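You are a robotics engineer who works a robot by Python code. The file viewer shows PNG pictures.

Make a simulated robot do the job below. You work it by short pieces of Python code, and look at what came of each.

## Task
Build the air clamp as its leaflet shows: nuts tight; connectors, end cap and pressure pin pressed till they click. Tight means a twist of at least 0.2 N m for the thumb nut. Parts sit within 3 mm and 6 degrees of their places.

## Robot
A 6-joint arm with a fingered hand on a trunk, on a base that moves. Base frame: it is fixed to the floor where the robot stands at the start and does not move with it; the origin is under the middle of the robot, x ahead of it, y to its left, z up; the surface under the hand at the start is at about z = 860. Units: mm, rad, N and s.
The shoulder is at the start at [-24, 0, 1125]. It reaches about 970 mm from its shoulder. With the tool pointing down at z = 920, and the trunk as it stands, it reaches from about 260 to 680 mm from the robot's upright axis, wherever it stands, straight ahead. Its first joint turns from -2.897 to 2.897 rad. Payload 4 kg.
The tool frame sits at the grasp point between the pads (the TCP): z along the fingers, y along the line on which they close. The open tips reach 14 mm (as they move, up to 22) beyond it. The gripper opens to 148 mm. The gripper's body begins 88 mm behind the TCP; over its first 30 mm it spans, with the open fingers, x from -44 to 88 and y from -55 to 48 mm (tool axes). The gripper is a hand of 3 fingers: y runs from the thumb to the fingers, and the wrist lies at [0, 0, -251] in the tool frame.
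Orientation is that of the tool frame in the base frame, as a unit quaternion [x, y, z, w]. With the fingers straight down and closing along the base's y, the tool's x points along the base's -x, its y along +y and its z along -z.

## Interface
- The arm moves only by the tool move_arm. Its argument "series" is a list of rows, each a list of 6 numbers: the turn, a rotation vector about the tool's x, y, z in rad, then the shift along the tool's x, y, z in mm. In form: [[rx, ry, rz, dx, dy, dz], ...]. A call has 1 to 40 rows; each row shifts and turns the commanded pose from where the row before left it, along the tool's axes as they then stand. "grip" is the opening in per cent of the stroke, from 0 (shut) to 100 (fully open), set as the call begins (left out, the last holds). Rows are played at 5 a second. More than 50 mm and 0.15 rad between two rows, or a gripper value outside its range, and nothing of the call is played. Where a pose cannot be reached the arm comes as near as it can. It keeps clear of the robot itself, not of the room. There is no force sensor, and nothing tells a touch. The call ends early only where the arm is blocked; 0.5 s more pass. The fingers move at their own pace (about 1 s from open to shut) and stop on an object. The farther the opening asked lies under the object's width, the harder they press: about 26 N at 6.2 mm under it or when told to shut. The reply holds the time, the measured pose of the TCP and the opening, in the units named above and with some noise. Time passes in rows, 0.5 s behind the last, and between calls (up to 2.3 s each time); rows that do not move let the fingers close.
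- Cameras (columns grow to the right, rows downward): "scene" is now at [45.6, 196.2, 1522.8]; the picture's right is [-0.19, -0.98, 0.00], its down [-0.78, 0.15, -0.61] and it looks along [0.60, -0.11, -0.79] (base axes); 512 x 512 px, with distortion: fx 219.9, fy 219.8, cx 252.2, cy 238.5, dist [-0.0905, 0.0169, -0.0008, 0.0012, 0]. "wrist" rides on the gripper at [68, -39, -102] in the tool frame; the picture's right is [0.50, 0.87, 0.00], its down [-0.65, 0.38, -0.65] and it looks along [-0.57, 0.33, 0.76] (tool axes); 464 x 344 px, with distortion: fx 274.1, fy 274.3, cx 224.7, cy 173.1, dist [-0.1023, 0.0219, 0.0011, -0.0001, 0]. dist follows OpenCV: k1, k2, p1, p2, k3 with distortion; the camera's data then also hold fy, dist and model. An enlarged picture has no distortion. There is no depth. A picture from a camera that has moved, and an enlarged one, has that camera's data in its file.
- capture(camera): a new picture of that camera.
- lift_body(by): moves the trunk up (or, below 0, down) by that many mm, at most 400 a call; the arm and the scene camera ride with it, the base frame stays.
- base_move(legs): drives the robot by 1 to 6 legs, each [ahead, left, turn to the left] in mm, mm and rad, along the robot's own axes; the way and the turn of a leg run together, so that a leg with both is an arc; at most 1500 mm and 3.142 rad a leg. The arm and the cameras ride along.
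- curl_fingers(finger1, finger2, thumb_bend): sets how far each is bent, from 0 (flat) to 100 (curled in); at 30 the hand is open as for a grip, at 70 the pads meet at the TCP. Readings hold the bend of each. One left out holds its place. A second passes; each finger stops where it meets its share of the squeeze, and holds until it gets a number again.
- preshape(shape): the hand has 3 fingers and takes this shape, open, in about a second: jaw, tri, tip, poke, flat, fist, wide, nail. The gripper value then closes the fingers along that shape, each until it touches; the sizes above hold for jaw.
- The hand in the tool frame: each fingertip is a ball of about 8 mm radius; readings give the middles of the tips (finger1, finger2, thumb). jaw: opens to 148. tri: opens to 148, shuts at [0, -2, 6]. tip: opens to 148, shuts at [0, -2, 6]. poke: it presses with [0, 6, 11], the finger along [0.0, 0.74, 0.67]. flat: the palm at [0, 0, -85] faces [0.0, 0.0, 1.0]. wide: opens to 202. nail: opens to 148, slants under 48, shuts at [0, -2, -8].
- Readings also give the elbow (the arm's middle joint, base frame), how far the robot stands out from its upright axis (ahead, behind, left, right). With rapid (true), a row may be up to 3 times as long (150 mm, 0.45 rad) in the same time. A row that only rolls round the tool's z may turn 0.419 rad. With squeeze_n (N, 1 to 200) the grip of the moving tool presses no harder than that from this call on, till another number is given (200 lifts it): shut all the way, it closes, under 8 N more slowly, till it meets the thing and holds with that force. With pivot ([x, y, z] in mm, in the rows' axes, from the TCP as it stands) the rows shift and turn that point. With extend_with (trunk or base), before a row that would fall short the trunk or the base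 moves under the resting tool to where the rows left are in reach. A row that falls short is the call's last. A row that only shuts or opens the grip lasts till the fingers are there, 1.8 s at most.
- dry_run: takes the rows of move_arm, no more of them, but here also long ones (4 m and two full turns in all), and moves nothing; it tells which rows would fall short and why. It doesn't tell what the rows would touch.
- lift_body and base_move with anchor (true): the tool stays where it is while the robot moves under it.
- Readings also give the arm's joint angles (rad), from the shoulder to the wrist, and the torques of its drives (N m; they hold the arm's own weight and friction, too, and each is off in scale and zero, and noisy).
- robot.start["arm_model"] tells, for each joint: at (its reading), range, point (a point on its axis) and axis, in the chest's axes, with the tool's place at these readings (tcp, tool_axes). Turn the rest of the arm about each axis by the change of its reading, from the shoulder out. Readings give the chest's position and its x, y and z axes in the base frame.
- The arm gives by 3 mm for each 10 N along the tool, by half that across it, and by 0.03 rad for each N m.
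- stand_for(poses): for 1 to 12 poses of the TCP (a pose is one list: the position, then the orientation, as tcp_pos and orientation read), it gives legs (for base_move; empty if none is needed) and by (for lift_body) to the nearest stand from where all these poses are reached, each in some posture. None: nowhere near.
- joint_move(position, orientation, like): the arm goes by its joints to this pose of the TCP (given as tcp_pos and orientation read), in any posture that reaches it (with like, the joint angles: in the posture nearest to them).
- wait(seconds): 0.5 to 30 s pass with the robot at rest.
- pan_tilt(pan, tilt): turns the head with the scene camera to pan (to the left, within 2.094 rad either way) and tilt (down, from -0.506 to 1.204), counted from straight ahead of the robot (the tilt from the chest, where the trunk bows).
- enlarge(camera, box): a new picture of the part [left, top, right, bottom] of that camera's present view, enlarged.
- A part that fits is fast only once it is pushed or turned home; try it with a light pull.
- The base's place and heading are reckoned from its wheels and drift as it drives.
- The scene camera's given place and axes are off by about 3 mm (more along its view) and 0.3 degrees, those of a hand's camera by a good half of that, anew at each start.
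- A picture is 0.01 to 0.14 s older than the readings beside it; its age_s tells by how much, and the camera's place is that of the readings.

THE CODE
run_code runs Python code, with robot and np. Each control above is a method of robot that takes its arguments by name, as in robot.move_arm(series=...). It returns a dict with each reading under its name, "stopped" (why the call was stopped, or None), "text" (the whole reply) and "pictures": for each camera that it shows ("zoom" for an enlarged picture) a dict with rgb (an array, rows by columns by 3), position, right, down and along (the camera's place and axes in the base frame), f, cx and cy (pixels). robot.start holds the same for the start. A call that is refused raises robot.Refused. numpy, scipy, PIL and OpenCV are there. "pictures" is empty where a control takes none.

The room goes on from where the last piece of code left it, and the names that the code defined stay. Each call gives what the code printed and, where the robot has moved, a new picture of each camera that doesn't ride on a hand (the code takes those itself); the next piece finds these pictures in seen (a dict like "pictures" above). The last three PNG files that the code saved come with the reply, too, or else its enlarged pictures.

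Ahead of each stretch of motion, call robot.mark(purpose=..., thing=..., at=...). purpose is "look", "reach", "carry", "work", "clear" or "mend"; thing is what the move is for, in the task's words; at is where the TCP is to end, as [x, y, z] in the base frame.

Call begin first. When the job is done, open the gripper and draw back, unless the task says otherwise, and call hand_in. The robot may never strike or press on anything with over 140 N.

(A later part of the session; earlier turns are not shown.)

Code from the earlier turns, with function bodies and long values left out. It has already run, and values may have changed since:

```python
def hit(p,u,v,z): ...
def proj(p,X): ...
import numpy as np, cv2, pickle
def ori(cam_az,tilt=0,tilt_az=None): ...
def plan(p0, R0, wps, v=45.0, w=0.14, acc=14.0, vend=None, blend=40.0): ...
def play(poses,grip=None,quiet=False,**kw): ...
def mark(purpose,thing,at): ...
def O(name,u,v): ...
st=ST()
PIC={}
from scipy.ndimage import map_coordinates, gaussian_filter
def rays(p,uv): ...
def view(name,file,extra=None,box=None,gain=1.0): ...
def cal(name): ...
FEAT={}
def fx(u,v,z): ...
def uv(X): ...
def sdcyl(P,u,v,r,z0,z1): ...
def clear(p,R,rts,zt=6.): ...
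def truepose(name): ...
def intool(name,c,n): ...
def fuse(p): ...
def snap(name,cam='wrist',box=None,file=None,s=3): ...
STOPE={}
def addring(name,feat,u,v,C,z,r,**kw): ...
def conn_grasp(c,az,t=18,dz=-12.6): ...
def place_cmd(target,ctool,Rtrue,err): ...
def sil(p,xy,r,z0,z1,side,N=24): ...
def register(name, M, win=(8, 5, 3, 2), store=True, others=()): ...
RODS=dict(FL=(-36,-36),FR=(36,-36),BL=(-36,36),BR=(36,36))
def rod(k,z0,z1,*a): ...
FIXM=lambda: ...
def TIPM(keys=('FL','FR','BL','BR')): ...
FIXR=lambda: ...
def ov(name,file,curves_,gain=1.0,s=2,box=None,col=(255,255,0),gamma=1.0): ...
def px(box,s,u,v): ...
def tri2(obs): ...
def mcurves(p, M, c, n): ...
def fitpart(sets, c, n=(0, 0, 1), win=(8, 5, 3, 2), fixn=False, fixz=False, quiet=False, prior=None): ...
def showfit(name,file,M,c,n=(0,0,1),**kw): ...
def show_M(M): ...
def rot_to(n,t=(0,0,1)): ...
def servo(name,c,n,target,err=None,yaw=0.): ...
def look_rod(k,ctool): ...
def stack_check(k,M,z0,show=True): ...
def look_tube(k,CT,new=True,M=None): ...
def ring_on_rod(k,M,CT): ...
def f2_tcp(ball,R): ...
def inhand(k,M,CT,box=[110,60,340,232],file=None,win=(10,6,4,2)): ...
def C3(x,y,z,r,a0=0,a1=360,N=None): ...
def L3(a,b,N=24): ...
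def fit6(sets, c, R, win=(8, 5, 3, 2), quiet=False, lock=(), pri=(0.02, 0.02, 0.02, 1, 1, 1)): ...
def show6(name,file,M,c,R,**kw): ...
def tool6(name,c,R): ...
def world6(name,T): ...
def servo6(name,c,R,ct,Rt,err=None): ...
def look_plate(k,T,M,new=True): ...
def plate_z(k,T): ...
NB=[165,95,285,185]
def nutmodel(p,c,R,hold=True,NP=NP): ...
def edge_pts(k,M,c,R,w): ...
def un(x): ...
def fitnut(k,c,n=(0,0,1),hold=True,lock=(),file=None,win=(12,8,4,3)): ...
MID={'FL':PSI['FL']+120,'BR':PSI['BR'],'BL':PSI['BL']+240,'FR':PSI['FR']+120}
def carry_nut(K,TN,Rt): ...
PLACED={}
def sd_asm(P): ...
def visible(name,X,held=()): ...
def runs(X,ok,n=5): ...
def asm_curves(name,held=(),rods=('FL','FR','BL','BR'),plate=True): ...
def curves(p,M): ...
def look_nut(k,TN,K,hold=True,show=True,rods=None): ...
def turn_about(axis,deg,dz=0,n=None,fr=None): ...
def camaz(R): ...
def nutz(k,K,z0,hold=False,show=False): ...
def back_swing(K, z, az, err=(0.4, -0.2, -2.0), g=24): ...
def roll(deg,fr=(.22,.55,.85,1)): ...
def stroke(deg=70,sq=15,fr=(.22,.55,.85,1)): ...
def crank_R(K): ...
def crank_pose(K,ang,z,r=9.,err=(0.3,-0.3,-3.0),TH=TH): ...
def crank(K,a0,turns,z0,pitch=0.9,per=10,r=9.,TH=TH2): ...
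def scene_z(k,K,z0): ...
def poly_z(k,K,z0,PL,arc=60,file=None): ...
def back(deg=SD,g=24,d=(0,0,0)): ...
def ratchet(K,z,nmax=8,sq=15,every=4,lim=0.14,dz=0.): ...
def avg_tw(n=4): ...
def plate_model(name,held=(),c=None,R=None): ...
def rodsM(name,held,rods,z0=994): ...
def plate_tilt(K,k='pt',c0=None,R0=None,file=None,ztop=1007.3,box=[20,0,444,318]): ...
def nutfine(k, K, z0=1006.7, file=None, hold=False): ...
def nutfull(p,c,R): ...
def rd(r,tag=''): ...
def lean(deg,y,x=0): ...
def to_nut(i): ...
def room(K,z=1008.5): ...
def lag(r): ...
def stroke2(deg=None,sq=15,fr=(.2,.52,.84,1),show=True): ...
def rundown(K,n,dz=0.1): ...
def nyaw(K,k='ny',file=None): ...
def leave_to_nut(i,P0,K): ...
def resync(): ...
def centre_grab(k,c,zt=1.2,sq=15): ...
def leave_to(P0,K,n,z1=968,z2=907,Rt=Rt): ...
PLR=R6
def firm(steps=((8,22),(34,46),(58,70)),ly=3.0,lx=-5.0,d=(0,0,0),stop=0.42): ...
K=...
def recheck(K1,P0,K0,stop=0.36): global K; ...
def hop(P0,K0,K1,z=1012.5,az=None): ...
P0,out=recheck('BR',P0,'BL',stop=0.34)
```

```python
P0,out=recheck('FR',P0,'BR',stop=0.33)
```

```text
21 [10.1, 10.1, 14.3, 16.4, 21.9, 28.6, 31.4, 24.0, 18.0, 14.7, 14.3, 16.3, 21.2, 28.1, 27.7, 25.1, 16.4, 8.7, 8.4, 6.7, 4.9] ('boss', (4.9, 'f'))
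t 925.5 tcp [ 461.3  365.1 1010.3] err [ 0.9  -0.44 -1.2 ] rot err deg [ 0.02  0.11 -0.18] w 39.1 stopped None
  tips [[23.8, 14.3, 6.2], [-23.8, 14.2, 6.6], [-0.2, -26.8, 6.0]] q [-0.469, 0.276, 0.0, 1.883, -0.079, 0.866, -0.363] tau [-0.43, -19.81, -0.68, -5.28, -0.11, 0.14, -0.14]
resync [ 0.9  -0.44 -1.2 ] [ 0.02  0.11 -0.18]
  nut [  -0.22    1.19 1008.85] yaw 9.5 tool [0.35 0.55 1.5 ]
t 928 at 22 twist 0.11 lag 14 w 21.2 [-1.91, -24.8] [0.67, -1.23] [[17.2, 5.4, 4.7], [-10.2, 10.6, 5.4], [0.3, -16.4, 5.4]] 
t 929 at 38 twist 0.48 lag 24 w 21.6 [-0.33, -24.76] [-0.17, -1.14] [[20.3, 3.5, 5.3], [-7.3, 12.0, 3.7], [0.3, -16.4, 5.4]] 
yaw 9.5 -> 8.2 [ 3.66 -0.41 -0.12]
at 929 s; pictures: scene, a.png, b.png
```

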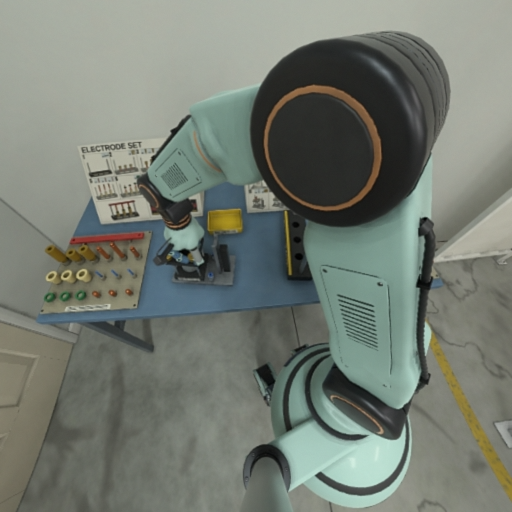

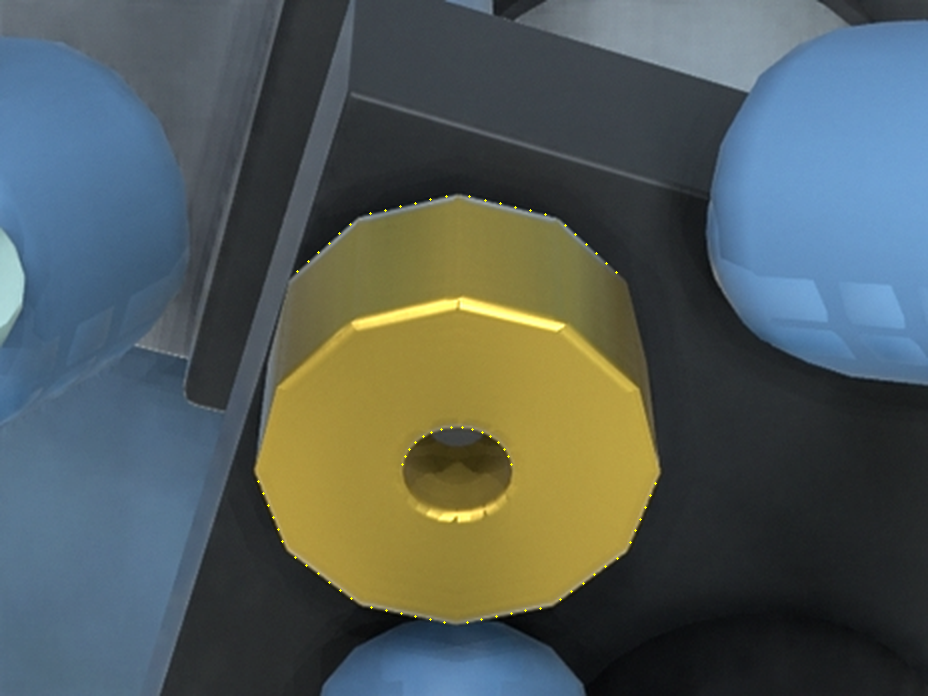

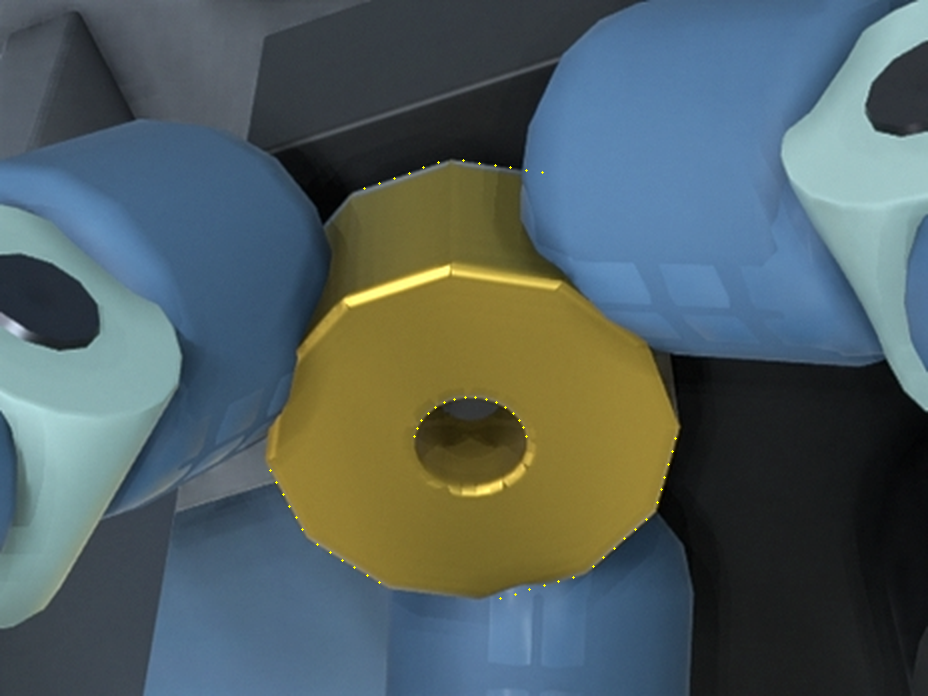

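```python
print([k for k in PIC if k.startswith('b1')],PIC['b1g']['cam'],PIC['b1g']['rgb'].shape,PIC['b1g']['s'])
view('b1g','a.png',gain=1.2)
print({k:np.round(v,1) for k,v in FEAT.items() if v[1]<-250})
print([k for k in PIC])
```

```text
['b1', 'b1w', 'b1g'] wrist (348, 464, 3) 2
{'nut4': array([ 438.6, -250.2,  896.9,    3.3]), 'levA': array([ 576.8, -267.7,  895. ,    5. ]), 'levB': array([ 577.5, -294.6,  895. ,    6.7]), 'levC': array([ 580. , -412.2,  895.2,    4.4]), 'white_h': array([ 502.1, -275.4,  884.9,    8.6]), 'blue_h': array([ 503.9, -349. ,  885.2,    8.6]), 'brass_h': array([ 440.9, -353.9,  886.9,    8.5]), 'white_o': array([ 502.2, -275.4,  885. ,   22. ]), 'blue_o': array([ 503.9, -349. ,  885.3,   24.2]), 'tube_o': array([ 671.5, -253.5,  947.4,   28.9]), 'tube_i': array([ 671.5, -253.5,  947.4,   24.9]), 'prtop': array([ 673.4, -363.5, 1016. ,    1. ]), 'pistop': array([ 674.3, -363.1,  890.1,    1. ]), 'captop': array([ 682.5, -312. ,  883.7,    1. ])}
['t1', 't1a', 't1b', 's2tray', 'zfix', 'ztray', 'zwfix', 'zwfix2', 't2', 'tmp', 't2a', 't2b', 't2c', 't2d', 't3', 't3a', 't3b', 't4a', 't5a', 'f1', 'f1a', 'f1s', 'f1b', 'f1c', 'f1d', 'f2', 'f2z', 'f3', 'f3z', 'f4', 'f4z', 'f5', 'f5z', 'f6', 'f6z', 'f7', 'f8', 'f9', 'f10', 'f11', 'f12', 'c1', 'c1a', 'c1s', 'c1b', 'c2', 'c3', 'c4', 'c5', 'c6', 'c6z', 'c6f', 'c6y', 'c7', 'c7z', 'c8', 'c8z', 'c9', 'c9z', 'c10', 'c11', 'c12', 'c13', 'c14', 'c15', 'o1', 'o1a', 'o1b', 'o1c', 'o2', 'o3', 'o4', 'o4a', 'o4s', 'o4b', 'o4c', 'o4FL', 'o4BL', 'o4FR', 'o4BR', 'o5', 'o5s', 'o6', 'o7', 'r1', 'r1a', 'r1b', 'r1c', 'r2', 'r3', 'r4', 'r5', 'r5b', 'r6', 'r7', 'o_pre', 'o_rel', 's_pr0', 'p1', 'p1a', 'p1s', 'p1b', 'p1c', 'p1d', 'p2', 'p3', 'p3w', 'p4', 'p4f', 'p4w', 'p4t', 'p5', 'p5f', 'p5t', 'p6', 'p6f', 'p6t', 'p7', 'w1',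 'w2', 'w3', 'w3f', 'w4', 'w4w', 'w5', 'b1', 'b1w', 'b1g', 'b2', 'b3', 'b3f', 'b4', 'b5', 'leaf', 'sc', 'u1', 'u1w', 'u2', 'u3', 'u3f', 'u3z', 'u4', 'u4f', 'u4z', 'u5', 'u5f', 'u5z', 'u6', 'u6f', 'u6w', 'u7', 'u7f', 'u8', 'g1', 'g1w', 'g2', 'g3', 'g3f', 'm1', 'm1s', 'm1w', 'm1z', 'm1s2', 'm2w', 'm2', 'm2s', 'm3', 'm3w', 'm3s', 'm4', 'm5', 'm6', 'm6w', 'm6s', 'm7', 'm8', 'm9', 'm9w', 'm10w', 'm10', 'm11', 'm12', 'm13', 'm14', 'm15', 'g4', 'g4f', 'g5', 'g5f', 'g6', 'g6f', 'g7', 'g8', 'g8f', 'g9', 'h1', 'h1w', 'h2', 'h3', 'h4', 'h5', 'h5w', 'h5s', 'h5f', 'h6', 'h6f', 'h7', 'h7f', 'h7s', 'h8', 'h9', 'h9s', 'h10', 'nts', 'n1', 'n1w', 'n1z', 'n1b', 'n2', 'n3', 'n3w', 'n3f', 'n4', 'n4f', 'n5', 'n5f', 'n6', 'n6f', 'n7', 'n7f', 'n8', 'n8f', 'n9', 'n9f', 'n10', 'n10f', 'n10s', 'n11', 'n11f', 'k1', 'k1s', 'k2s', 'k3s', 'k4s', 'k4', 'k5s', 'k5', 'n12', 'n12f', 'nr', 'nrf', 'n13', 'n0', 'pt', 'pts', 'pt2', 'pt3', 'pw', 'k1f', 'ptb', 'k2', 'k2f', 'ny', 'lf', 'tw']
at 929 s; pictures: a.png
```

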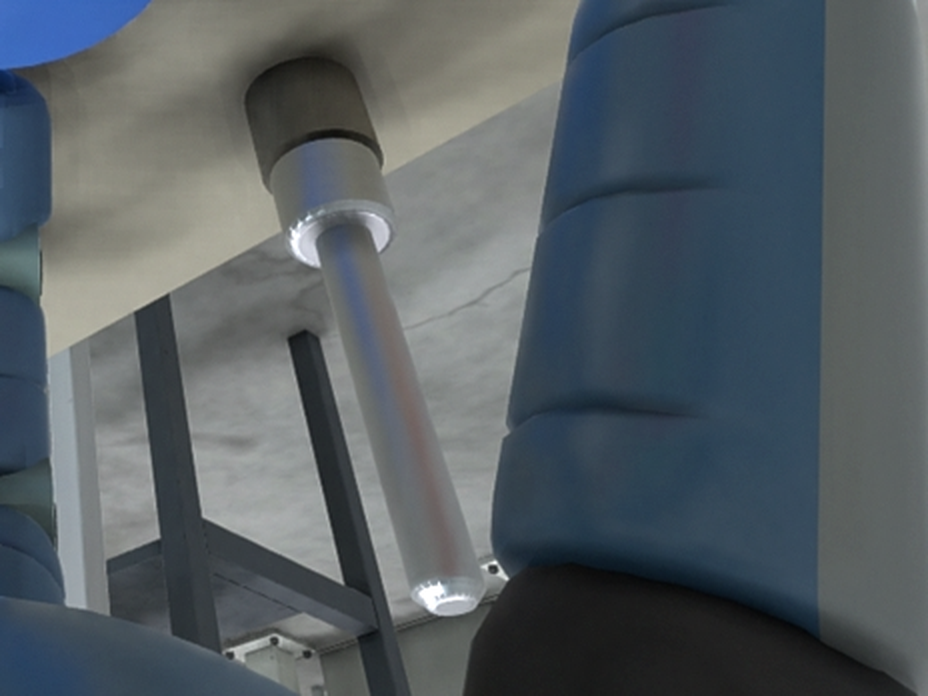

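```python
def views_of(X,minres=1.2):
    out=[]
    for k in PIC:
        try:p=cal(k)
        except Exception as e:continue
        d=(np.array(X)-p['position'])@p['along']
        if (d<20).any():continue
        q=np.atleast_2d(proj(p,np.array(X,float)));h,w=PIC[k]['rgb'].shape[:2]
        if ((q[:,0]>3)&(q[:,0]<w-3)&(q[:,1]>3)&(q[:,1]<h-3)).all() and p['f']/d.mean()>minres:out.append((k,round(p['f']/d.mean(),1),np.round(p['position']).tolist()))
    return out
for v in views_of([[504,-420,870],[504,-420,955]],0.9):print(v)
def crop(name,X,m=25,s=6):
    p=cal(name);q=np.atleast_2d(proj(p,np.array(X,float)));b=[int(q[:,0].min()-m),int(q[:,1].min()-m),int(q[:,0].max()+m),int(q[:,1].max()+m)]
    return b
```

```text
('s2tray', np.float64(1.5), [135.0, 224.0, 1525.0])
('p1c', np.float64(2.1), [748.0, -344.0, 1153.0])
('p3w', np.float64(1.0), [750.0, -345.0, 1058.0])
('u1w', np.float64(1.0), [746.0, -236.0, 1048.0])
at 929 s; pictures: none, as the robot has not moved
```

```python
p=cal('b1g');print(p['position'])
for (u_,v_) in [(305,58)]:
    print(hit(p,*O('b1g',u_,v_)[1:],866.8))
GM=[('c',0,9,[(-80,80)]),('s',9,1,14),('s',4,35,85),('c',88,4,[(0,359)])]
showfit('p1c','b.png',GM,[504,-420,866.8],gain=1.2)
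showfit('b1g','a.png',GM,[504,-420,866.8],gain=1.2)
showfit('s2tray','c.png',GM,[504,-420,866.8],gain=1.2)
```

```text
[ 560.73 -293.63  989.01]
[ 511.11 -413.31  866.8 ]
at 929 s; pictures: b.png, a.png, c.png
```

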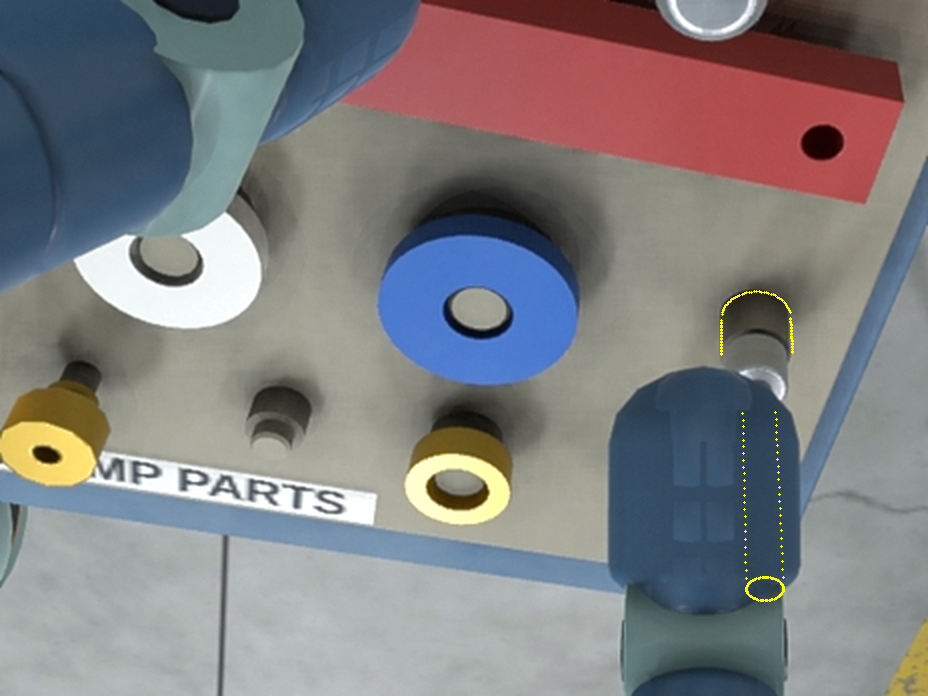

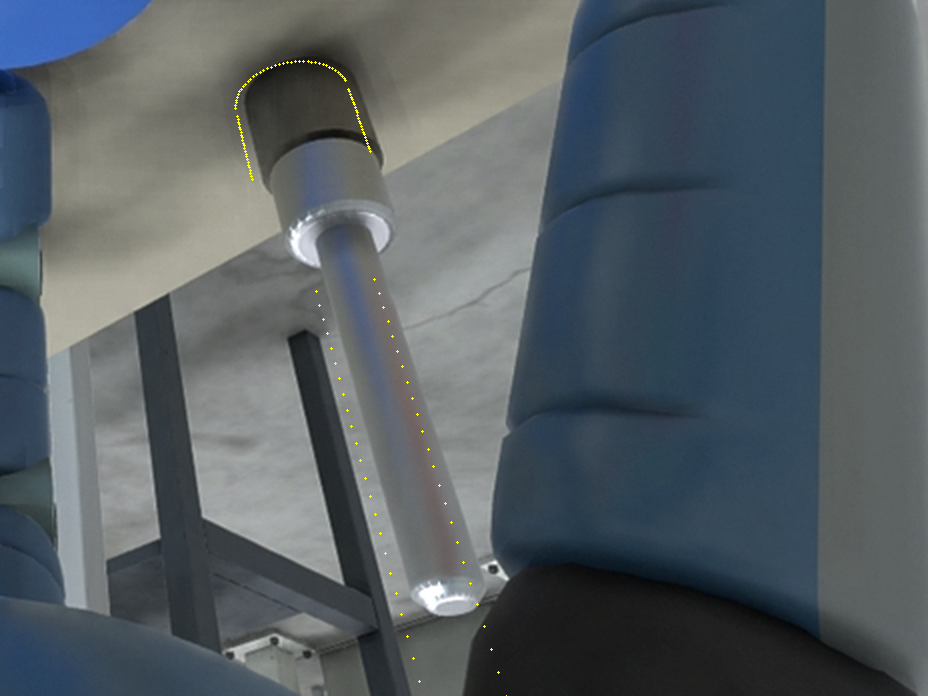

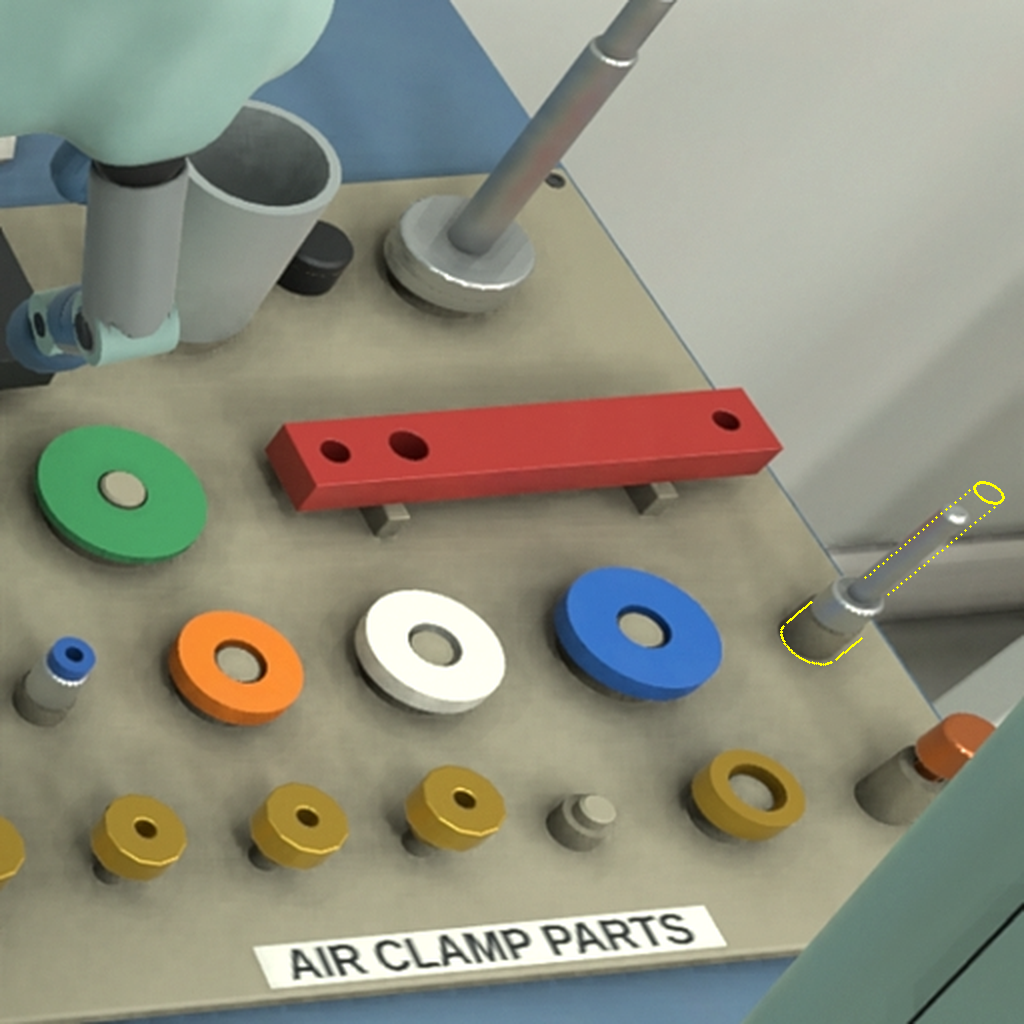

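```python
HM=[('c',0,8.7,[(-80,80)]),('s',8.7,1,12)]
cH,_=fitpart([('b1g',HM),('p1c',HM)],[503,-420,866.8],win=(8,5,3,2),fixn=True,fixz=True)
def axis_h(name,xy,u,v,r=0):
    # height of the point seen at (u,v), lying r in front of the upright axis at xy
    p=cal(name);o=np.array(p['position']);D=rays(p,np.array([O(name,u,v)[1:]],float))[0];e=np.array(xy[:2])-o[:2];L=np.linalg.norm(e);e/=L
    t=(L-r)/(D[:2]@e);X=o+t*D;return X[2],(X[:2]-xy[:2])@np.array([-e[1],e[0]])
for nm,u_,v_,r_ in [('holder top',320,130,8.7),('collar bottom',322,140,8),('collar top',340,205,8),('shaft base',343,226,4),('shaft L',318,245,0),('shaft R',372,235,0),('collar L',285,235,0),('collar R',396,220,0),('top L',412,596,0),('top R',484,585,0),('top',453,606,0)]:
    print(nm,np.round(axis_h('b1g',cH,u_,v_,r_),1))
```

```text
part c [ 505.7  -419.12  866.8 ] tilt deg [0. 0.] res 0.75 173
holder top [882.5   1.6]
collar bottom [883.8   1.4]
collar top [895.4   1.2]
shaft base [896.    0.8]
shaft L [895.4  -3.2]
shaft R [895.7   4.2]
collar L [892.6  -7.4]
collar R [894.2   8. ]
top L [941.8  -3.6]
top R [941.8   4.1]
top [943.4   0.3]
at 929 s; pictures: none, as the robot has not moved
```

```python
RG=ori(143.1)
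R0=st.R.copy();gp=np.array([505.3,-419.0])
wps=[(np.r_[P0[:2],1094],R0),(np.r_[565,100,1090],RG),(np.r_[540,-200,1045],RG),(np.r_[gp,1005],RG),(np.r_[gp,967],RG)]
poses=[(P0,R0),(P0,R0)]+plan(P0,R0,wps,v=46,acc=14,vend=9,blend=24)
cl=[[c for c in clear(p_,R_,26) if c[0] not in ('FR','nutFR')][0] for p_,R_ in poses];print(len(poses),[c[1][0] for c in cl])
mark('reach','guide pin',np.r_[gp,938])
play(poses,grip=23,squeeze_n=15)
resync()
snap('gp',box=[150,40,310,190],s=2);view('gp','a.png',gain=1.2)
snap('gpw',s=2,file='b.png')
```

```text
26 [12.4, 12.4, 19.6, 25.2, 35.3, 44.3, 43.1, 48.7, 75.8, 110.9, 95.3, 81.5, 79.3, 96.5, 114.3, 137.0, 165.6, 198.1, 233.2, 269.8, 308.3, 347.3, 379.1, 390.1, 388.2, 387.2]
t 934.2 tcp [ 506.9 -417.4  962.7] err [ 1.6  1.6 -4.3] rot err deg [-0.1   0.06  0.16] w 33.5 stopped None
  tips [[21.2, 13.1, 5.9], [-21.1, 13.3, 5.8], [-0.2, -25.0, 6.3]] q [1.241, 0.691, 0.0, 1.435, 0.15, 0.981, -1.386] tau [1.81, -28.71, -0.63, -5.56, -0.21, 0.07, -0.11]
resync [ 1.6  1.6 -4.3] [-0.1   0.06  0.16]
at 934 s; pictures: scene, a.png, b.png
```

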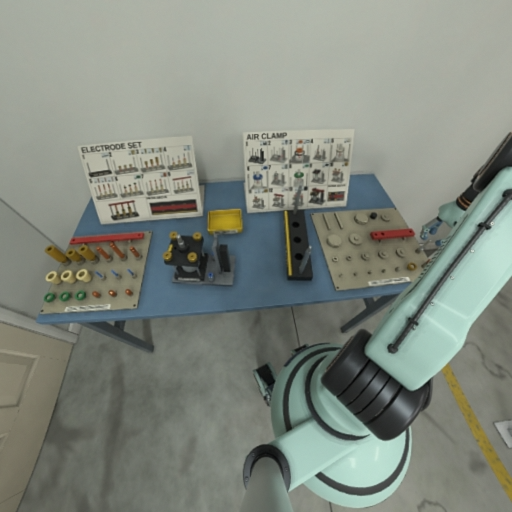

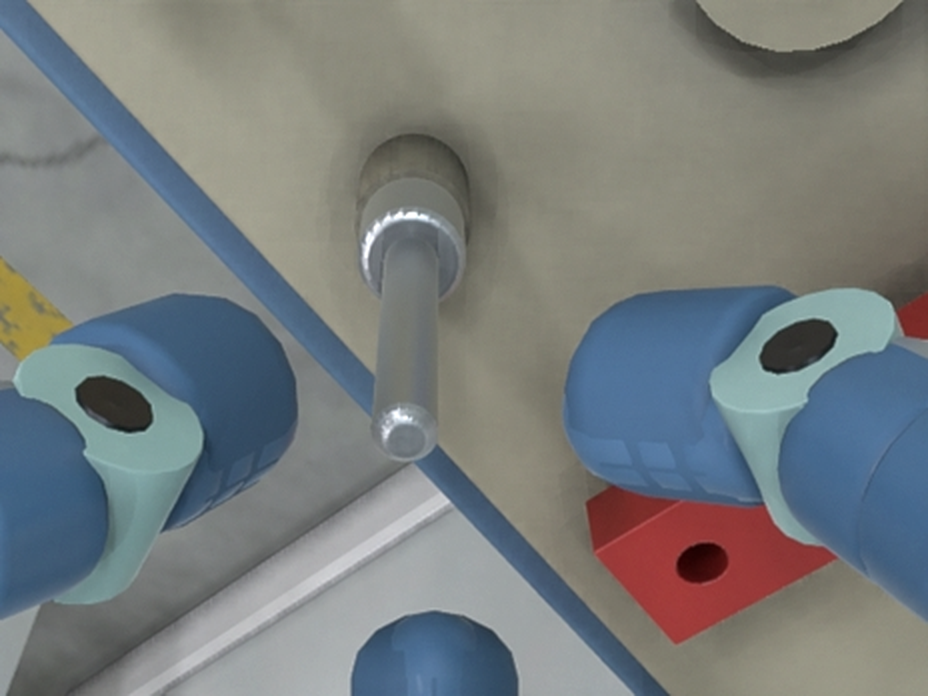

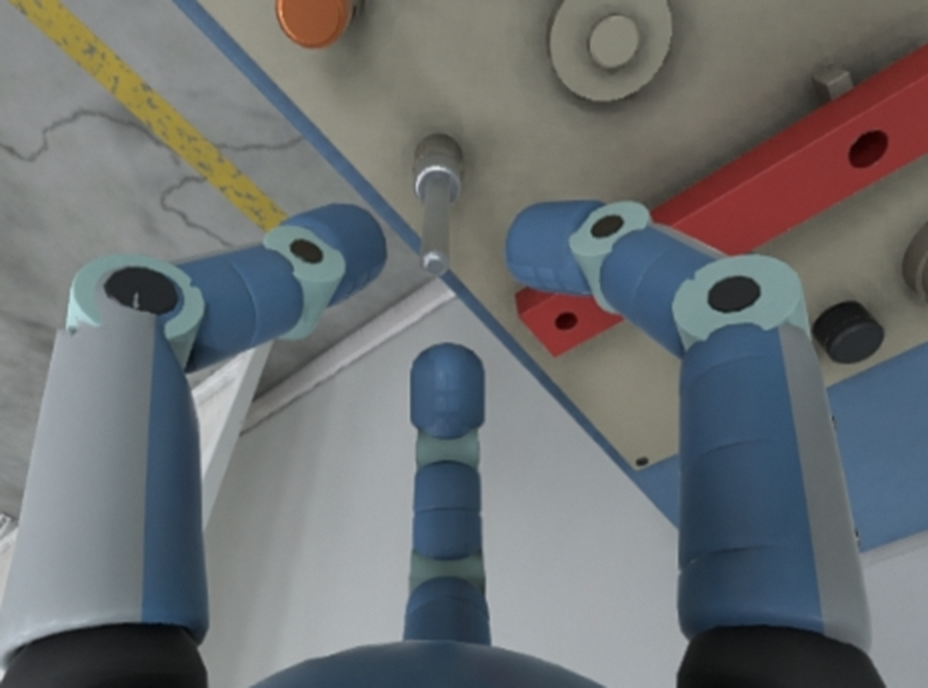

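```python
def fitpar(sets,mk,c,n,par,free,win=(5,3,2,2),**kw):
    # alternate: pose fit, then a line search on each free model number
    par=dict(par)
    for it in range(3):
        c,n=fitpart([(k,mk(par,k)) for k in sets],c,n,win=win if it==0 else (2,2),quiet=True,**kw)
        G={k:np.sqrt(sum(np.gradient(gaussian_filter(PIC[k]['rgb'].astype(float),(.8,.8,0)),axis=a)**2 for a in (0,1)).sum(2)) for k in sets}
        for f,rg in free.items():
            vs=par[f]+np.linspace(-rg,rg,41)/(1+it);sc=[]
            for v in vs:
                q=dict(par);q[f]=v;s=0
                for k in sets:
                    p=cal(k);X=np.concatenate([x[0] for x in mcurves(p,mk(q,k),c,n)]);s+=np.sqrt(map_coordinates(G[k],proj(p,X).T[::-1],order=1,mode='nearest')).sum()
                sc.append(s)
            par[f]=float(vs[int(np.argmax(sc))])
    print(c,np.degrees(n[:2]),{k:round(v,2) for k,v in par.items()});return c,n,par
def mkG(q,k):
    M=[('s',q['rs'],8,42),('s',q['rc'],q['hb']+1.5,-1.5),('c',q['hb'],q['rc'],[(-60,60)]),('c',-1,q['rc'],[(100,140),(220,260)]),('c',q['ht']-q['ch'],q['rs'],[(100,260)])]
    return M
cG,nG,GP=fitpar(['gp','b1g'],mkG,[505.3,-419,896],[0,0,1],dict(rs=3.9,rc=7.8,hb=-12.5,ht=47.5,ch=1.6),dict(rs=.4,rc=.5,hb=1.5,ht=1.5),win=(10,6,4,2))
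showfit('gp','a.png',mkG(GP,0),cG,nG,gain=1.2)
snap('lf',cam='scene',box=[246,188,306,213],s=2,file='b.png')
snap('pts',cam='scene',box=[155,220,220,285],s=2);view('pts','c.png',gain=1.8)
```

```text
[ 505.73 -419.48  894.91] [-0.19 -0.8 ] {'rs': 3.9, 'rc': 7.58, 'hb': -12.04, 'ht': 47.46, 'ch': 1.6}
at 934 s; pictures: a.png, b.png, c.png
```

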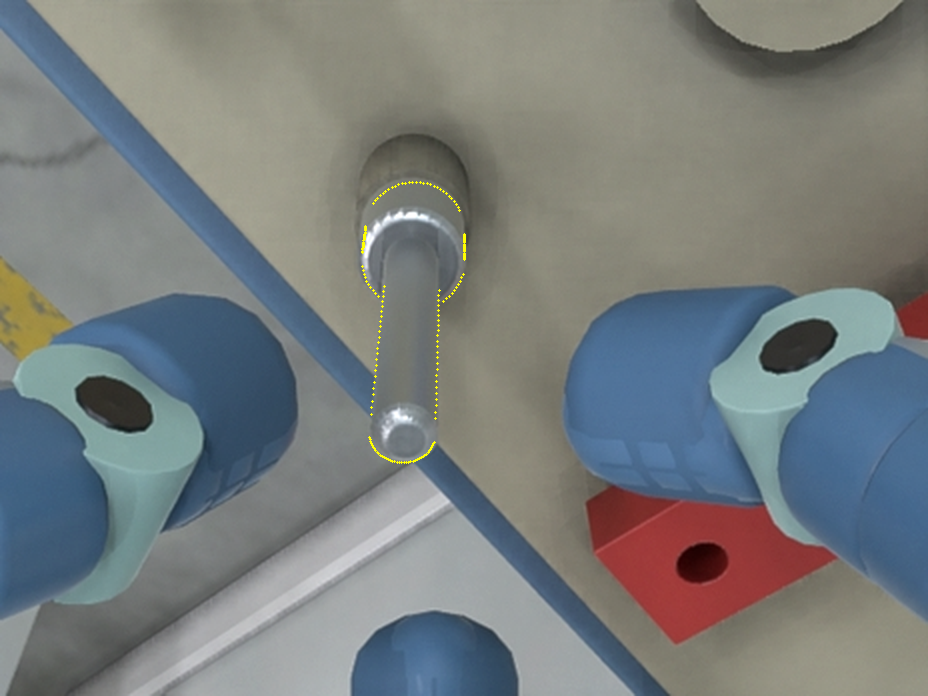

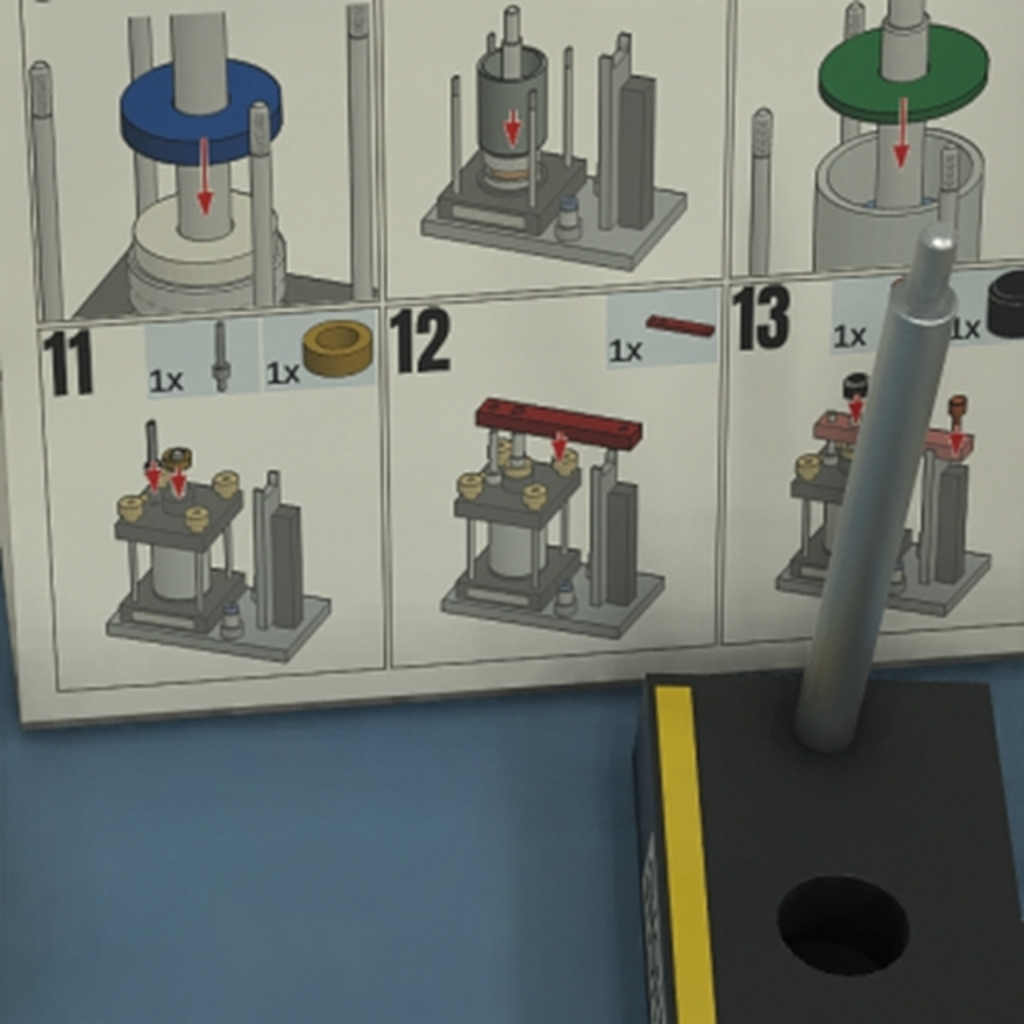

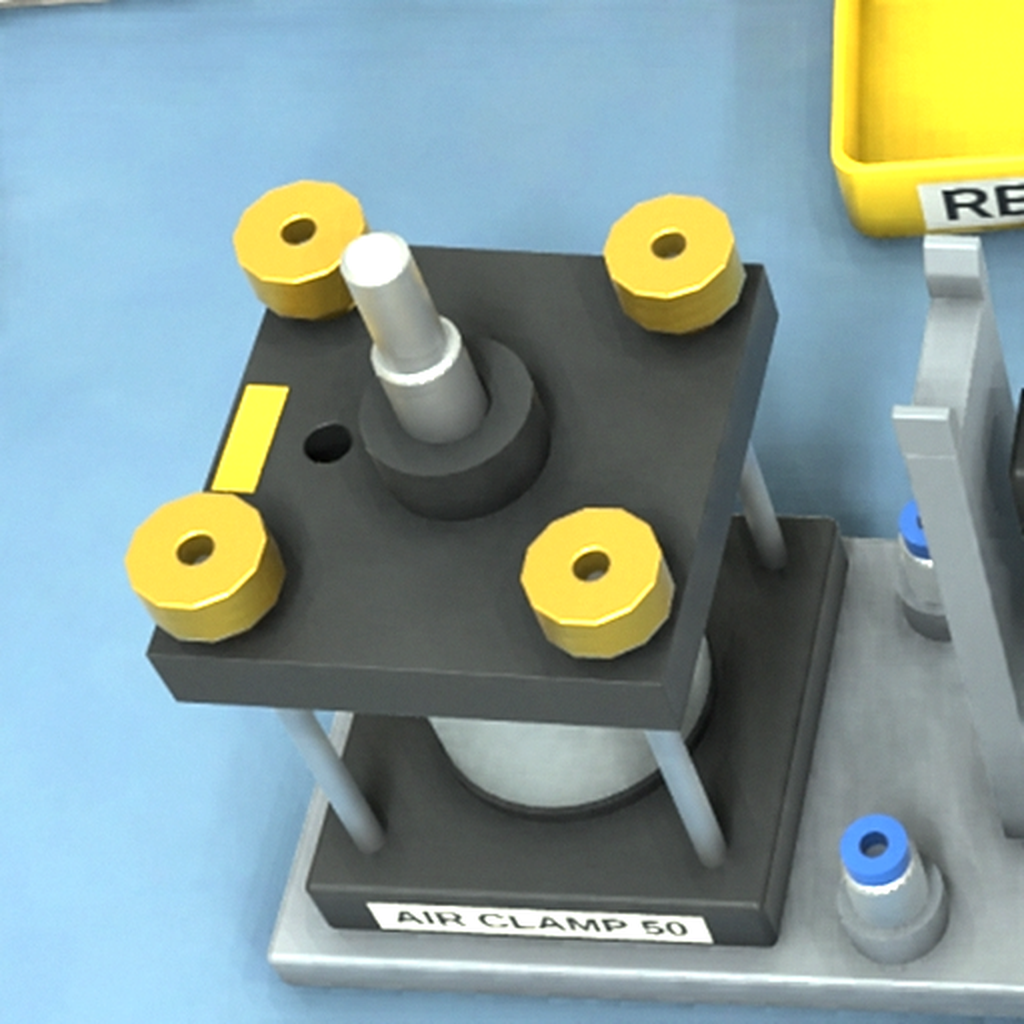

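```python
GP.update(rs=3.95,rc=7.75,hb=-12.2)
c,n=fitpart([('gp',mkG(GP,0))],cG,nG,win=(4,2,2),fixz=True)
top=c+n*40;pt,Rr=truepose('gp');T=Rr.T@(top-pt);print(T)
d=Rr@(T-[0,0.3,0.5]);P0=st.p.copy()
play(plan(P0,st.R,[(P0+d*[1,1,.4],RG),(P0+d,RG)],v=12,acc=6,blend=4),grip=18)
snap('gp',box=[150,60,310,210],s=2)
c,n=fitpart([('gp',mkG(GP,0))],c,n,win=(8,5,3,2),fixz=True);showfit('gp','a.png',mkG(GP,0),c,n,gain=1.2)
pt,Rr=truepose('gp');print(Rr.T@(c+n*40-pt),Rr.T@n)
```

```text
part c [ 505.18 -419.35  894.91] tilt deg [ 0.43 -0.66] res 0.25 167
[-1.55 -2.76 28.58]
t 935.5 tcp [ 505.1 -421.9  936.1] err [ 0.47 -1.87  1.47] rot err deg [-0.1   0.06  0.16] w 25.9 stopped None
  tips [[17.5, 10.9, 6.3], [-18.4, 11.0, 6.4], [-0.6, -21.2, 6.9]] q [1.243, 0.731, 0.0, 1.445, 0.155, 0.929, -1.396] tau [1.6, -28.89, -0.16, -5.65, -0.13, 0.24, -0.04]
part c [ 504.48 -419.85  894.91] tilt deg [ 0.39 -0.5 ] res 0.28 169
[1.34 0.59 1.88] [-0.01  0.   -1.  ]
at 935 s; pictures: scene, a.png
```

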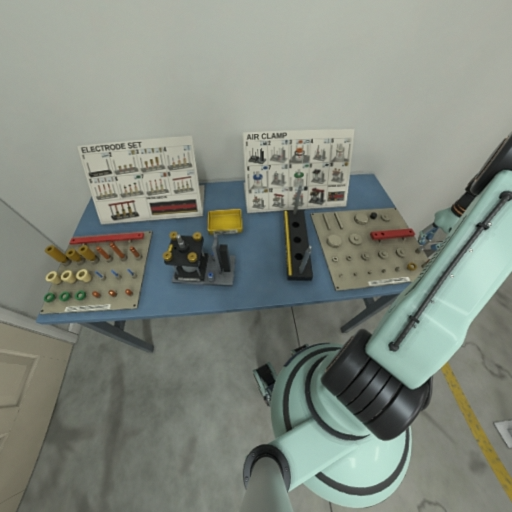

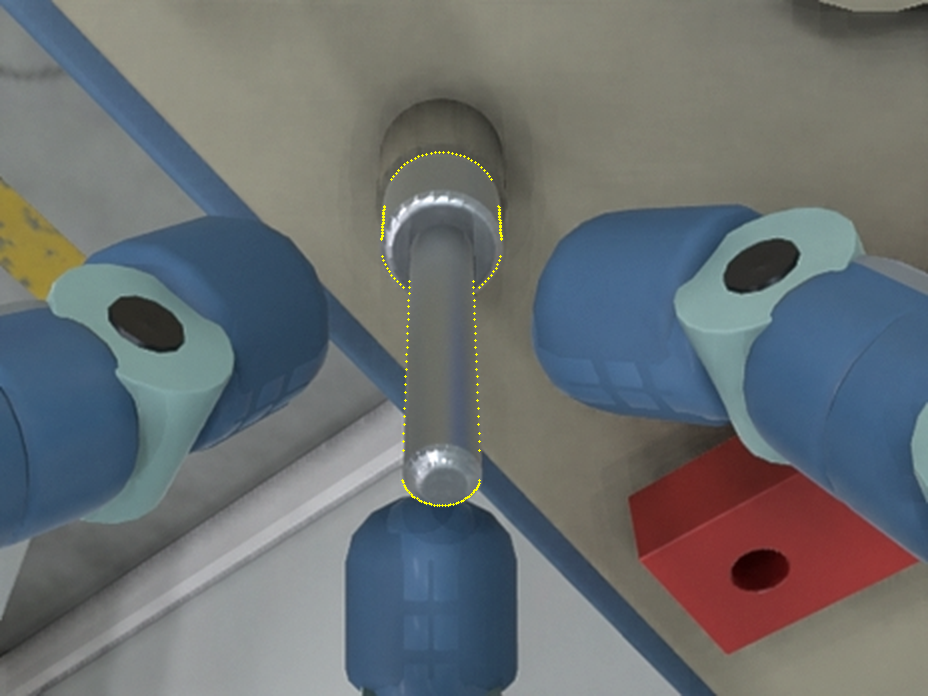

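```python
d=Rr@np.array([1.1,0.2,1.0])
r=play([(st.p+d,RG)]*5,grip=0,squeeze_n=12)
snap('gp',box=[150,60,310,210],s=2)
def mkG2(q):
    return [('s',q['rs'],4,16),('s',q['rc'],q['hb']+1.5,-1.5),('c',q['hb'],q['rc'],[(-60,60)]),('c',-1,q['rc'],[(100,125),(235,260)]),('c',q['ht']-q['ch'],q['rs'],[(100,260)])]
c,n=fitpart([('gp',mkG2(GP))],c,n,win=(8,5,3,2),fixz=True);showfit('gp','a.png',mkG2(GP),c,n,gain=1.2)
CT=intool('gp',c,n);print(CT,CT[0]+40*CT[1])
```

```text
t 936.7 tcp [ 503.8 -420.8  936.3] err [-0.58 -1.86  2.67] rot err deg [-0.1   0.06  0.16] w 4.0 stopped None
  tips [[7.9, 4.0, 5.5], [-7.8, 3.5, 5.9], [-0.1, -10.3, 4.1]] q [1.241, 0.73, 0.0, 1.45, 0.155, 0.925, -1.396] tau [1.62, -28.59, -0.62, -5.21, -0.09, 0.11, -0.16]
part c [ 503.89 -419.75  894.91] tilt deg [ 0.43 -1.58] res 0.39 141
(array([ 0.39,  0.02, 41.79]), array([-0.03, -0.01, -1.  ])) [-0.74 -0.19  1.81]
at 937 s; pictures: scene, a.png
```

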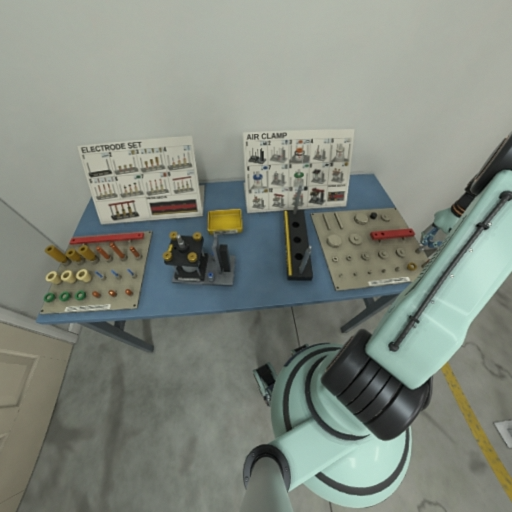

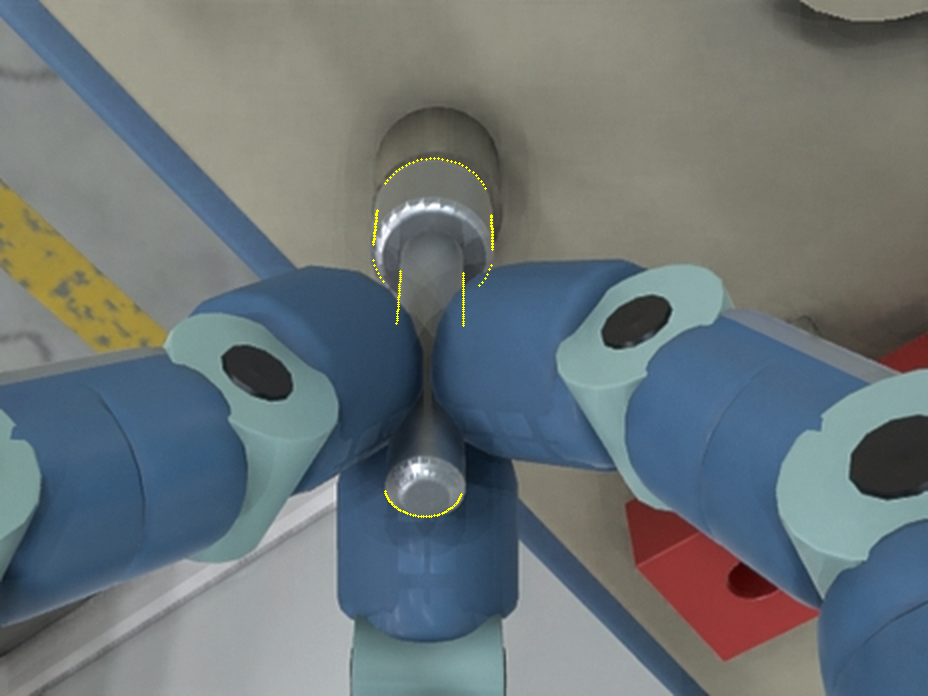

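```python
P0=st.p.copy()
tgt=fx(-27.0,0.2,1076);mark('carry','guide pin',tgt)
poses=[(P0+[0,0,3],RG),(P0+[0,0,9],RG),(P0+[0,0,19],RG)]
poses+=plan(poses[-1][0],RG,[(P0+[0,0,85],RG),(np.r_[545,-200,1075],RG),(np.r_[570,100,1112],RG),(fx(50,62,1116),RG),(fx(-27,36,1112),RG),(fx(-27,0.2,1100),RG),(tgt,RG)],v=42,acc=13,vend=6,blend=22)
print(len(poses),min((clear(p_,R_,12)[0] for p_,R_ in poses),key=lambda x:x[1][0]))
for p_,R_ in poses[-10:]:print(np.round(uv(p_),0),end=' ')
play(poses)
snap('gp',box=[150,40,310,190],s=2);view('gp','a.png',gain=1.5)
snap('gpf',box=[90,0,370,210],s=2);view('gpf','b.png',gain=1.5)
```

```text
31 ('prod', (16.1, 'f'))
[ 152.   80. 1114.] [ 112.   73. 1115.] [  71.   66. 1116.] [  31.   56. 1115.] [  -2.   44. 1113.] [ -24.   31. 1110.] [ -27.   11. 1104.] [ -27.    1. 1093.] [ -27.    0. 1082.] [ -27.    0. 1076.] t 943.3 tcp [ 503.2  423.3 1080.1] err [-0.66 -0.47  4.1 ] rot err deg [0.32 0.06 0.16] w 4.5 stopped None
  tips [[7.9, 4.0, 5.5], [-7.8, 3.5, 5.9], [0.8, -8.9, 4.8]] q [-0.497, 0.36, 0.0, 1.517, -0.065, 1.143, 0.456] tau [-0.62, -24.48, -0.41, -5.57, 0.03, 0.11, -0.16]
at 943 s; pictures: scene, a.png, b.png
```

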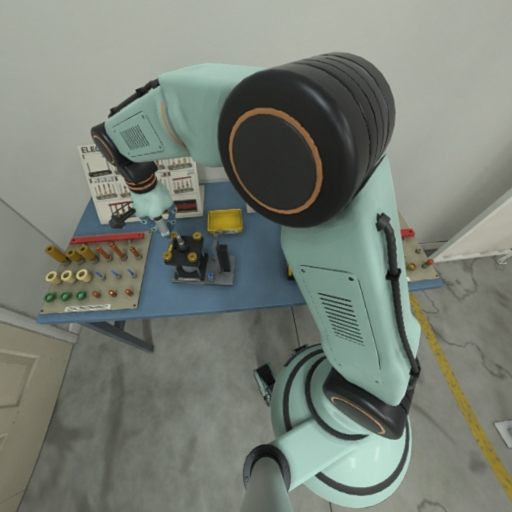

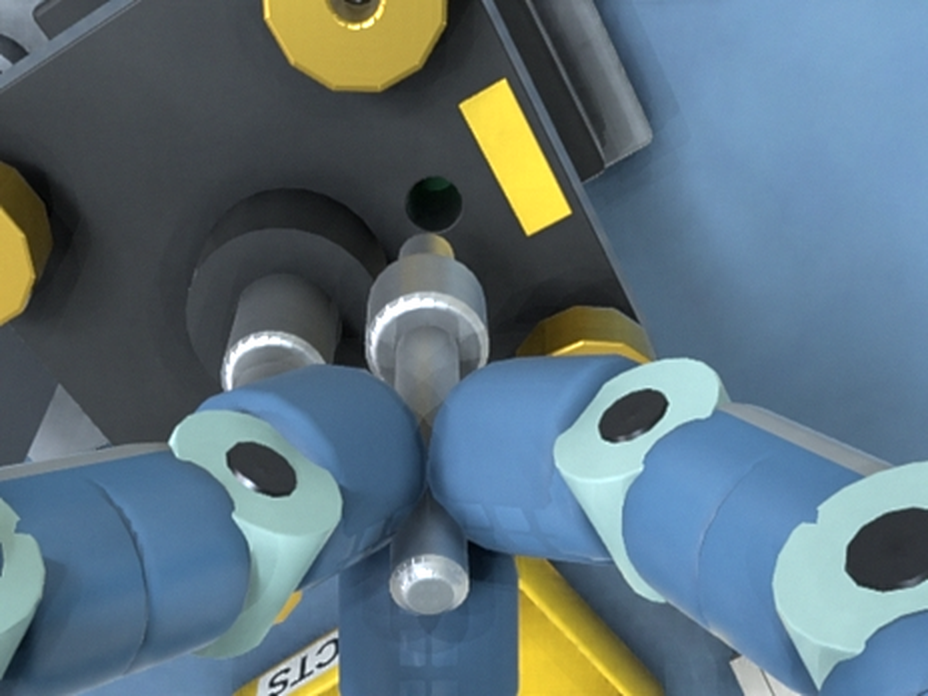

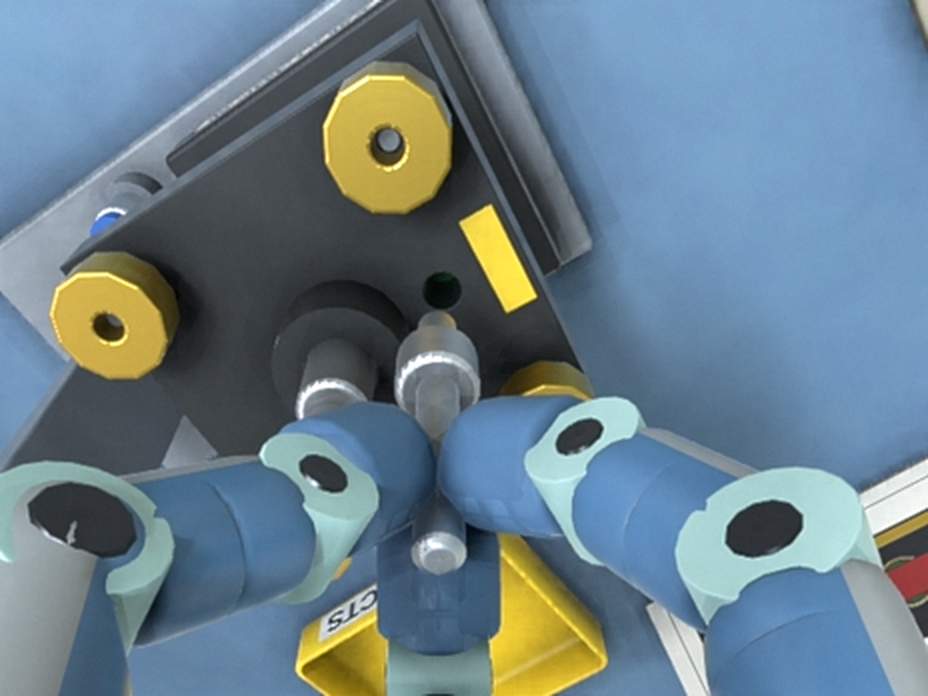

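```python
ZN=1007.7
for k_,(a,b) in RODS.items(): PLACED[k_]=(lambda a,b:(lambda P: sdcyl(P,a,b,12.2,987,ZN)))(a,b)
def nutsM(name,held=()):
    p=cal(name);out=[]
    for k in RODS:
        c=fx(*RODS[k],ZN);o=np.array(p['position'])-c;a0=np.degrees(np.arctan2(o[1],o[0]))
        for X in (c+C3(0,0,0,12.3,a0+85,a0+275,N=36),c+C3(0,0,0,3.42,a0-70,a0+70,N=10)):out+=runs(X,visible(name,X,held))
    return out
def reg_asm(k,held=(),others=(),win=(8,5,3,2),extra=()):
    STOPE.pop(('wrist',PIC[k]['stop']),None)
    for n_ in (k,)+tuple(others):PIC[n_]['marks']=[]
    register(k,nutsM(k,held)+asm_curves(k,held,(),plate=False)+list(extra),win=win,others=[(n_,nutsM(n_,held)) for n_ in others if len(nutsM(n_,held))])
def pinheld(k,CT):
    pt,Rr=truepose(k);c=pt+Rr@CT[0];n=Rr@CT[1];return c,n,[(c+n*h,9 if -16<h<3 else 5) for h in np.arange(-26,48,4)]
c,n,held=pinheld('gp',CT)
reg_asm('gpf',held,('gp',));view('gpf','b.png',gain=1.5)
M=plate_model('gpf',held);c6,R6=fit6([('gpf',M)],fx(0,0,987.6),PLR,win=(6,4,2,2),lock=(2,3,4));print('plate',uv(c6),np.degrees(np.arctan2(R6[1,0],R6[0,0]))+96.86)
HOLEM=[('c',0,4.42,[(-130,130)])]
cHo,_=fitpart([('gp',HOLEM)],fx(-27,0,987.6),win=(8,5,3,2),fixn=True,fixz=True);print('hole',uv(cHo))
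def mkG3(q,k=0):
    return [('s',q['rs'],4,12),('s',q['rc'],q['hb']+1.5,-1.5),('c',q['hb'],q['rc'],[(-75,-35),(35,75)]),('c',-1,q['rc'],[(100,125),(235,260)]),('c',q['ht']-q['ch'],q['rs'],[(100,260)]),('c',q['hs'],q['rs'],[(-75,75)])]
GP['hs']=-25.
c,n,_=pinheld('gp',CT)
c,n=fitpart([('gp',mkG2(GP))],c,n,win=(8,5,3,2),fixz=True)
c,n,GP2=fitpar(['gp'],mkG3,c,n,GP,dict(hs=4),fixz=True,win=(2,2))
ov('gp','a.png',[x[0] for x in mcurves(cal('gp'),mkG3(GP2),c,n)+mcurves(cal('gp'),HOLEM,cHo,np.array([0,0,1.]))],gain=1.5)
print('stub end',uv(c+n*GP2['hs']),intool('gp',c,n))
```

```text
reg [-0.75 -0.21  0.25  0.06 -0.13  0.08] res 0.25 132
part c [498.75 397.1  987.6 ] tilt deg [-0.12 -0.16] az -97.89 res 0.01 75
plate [  0.09  -1.69 987.6 ] -1.0308787956633836
part c [504.19 423.59 987.6 ] tilt deg [0. 0.] res 0.06 70
hole [-26.86   0.54 987.6 ]
part c [ 502.46  423.49 1039.92] tilt deg [ 2.32 -1.23] res 0.52 158
[ 502.28  423.6  1039.92] [ 2.48 -1.62] {'rs': 3.95, 'rc': 7.75, 'hb': -12.2, 'ht': 47.46, 'ch': 1.6, 'hs': -25.17}
stub end [ -27.22   -2.52 1014.79] (array([ 0.25, -0.83, 41.79]), array([-0.04,  0.03, -1.  ]))
at 943 s; pictures: b.png, a.png
```

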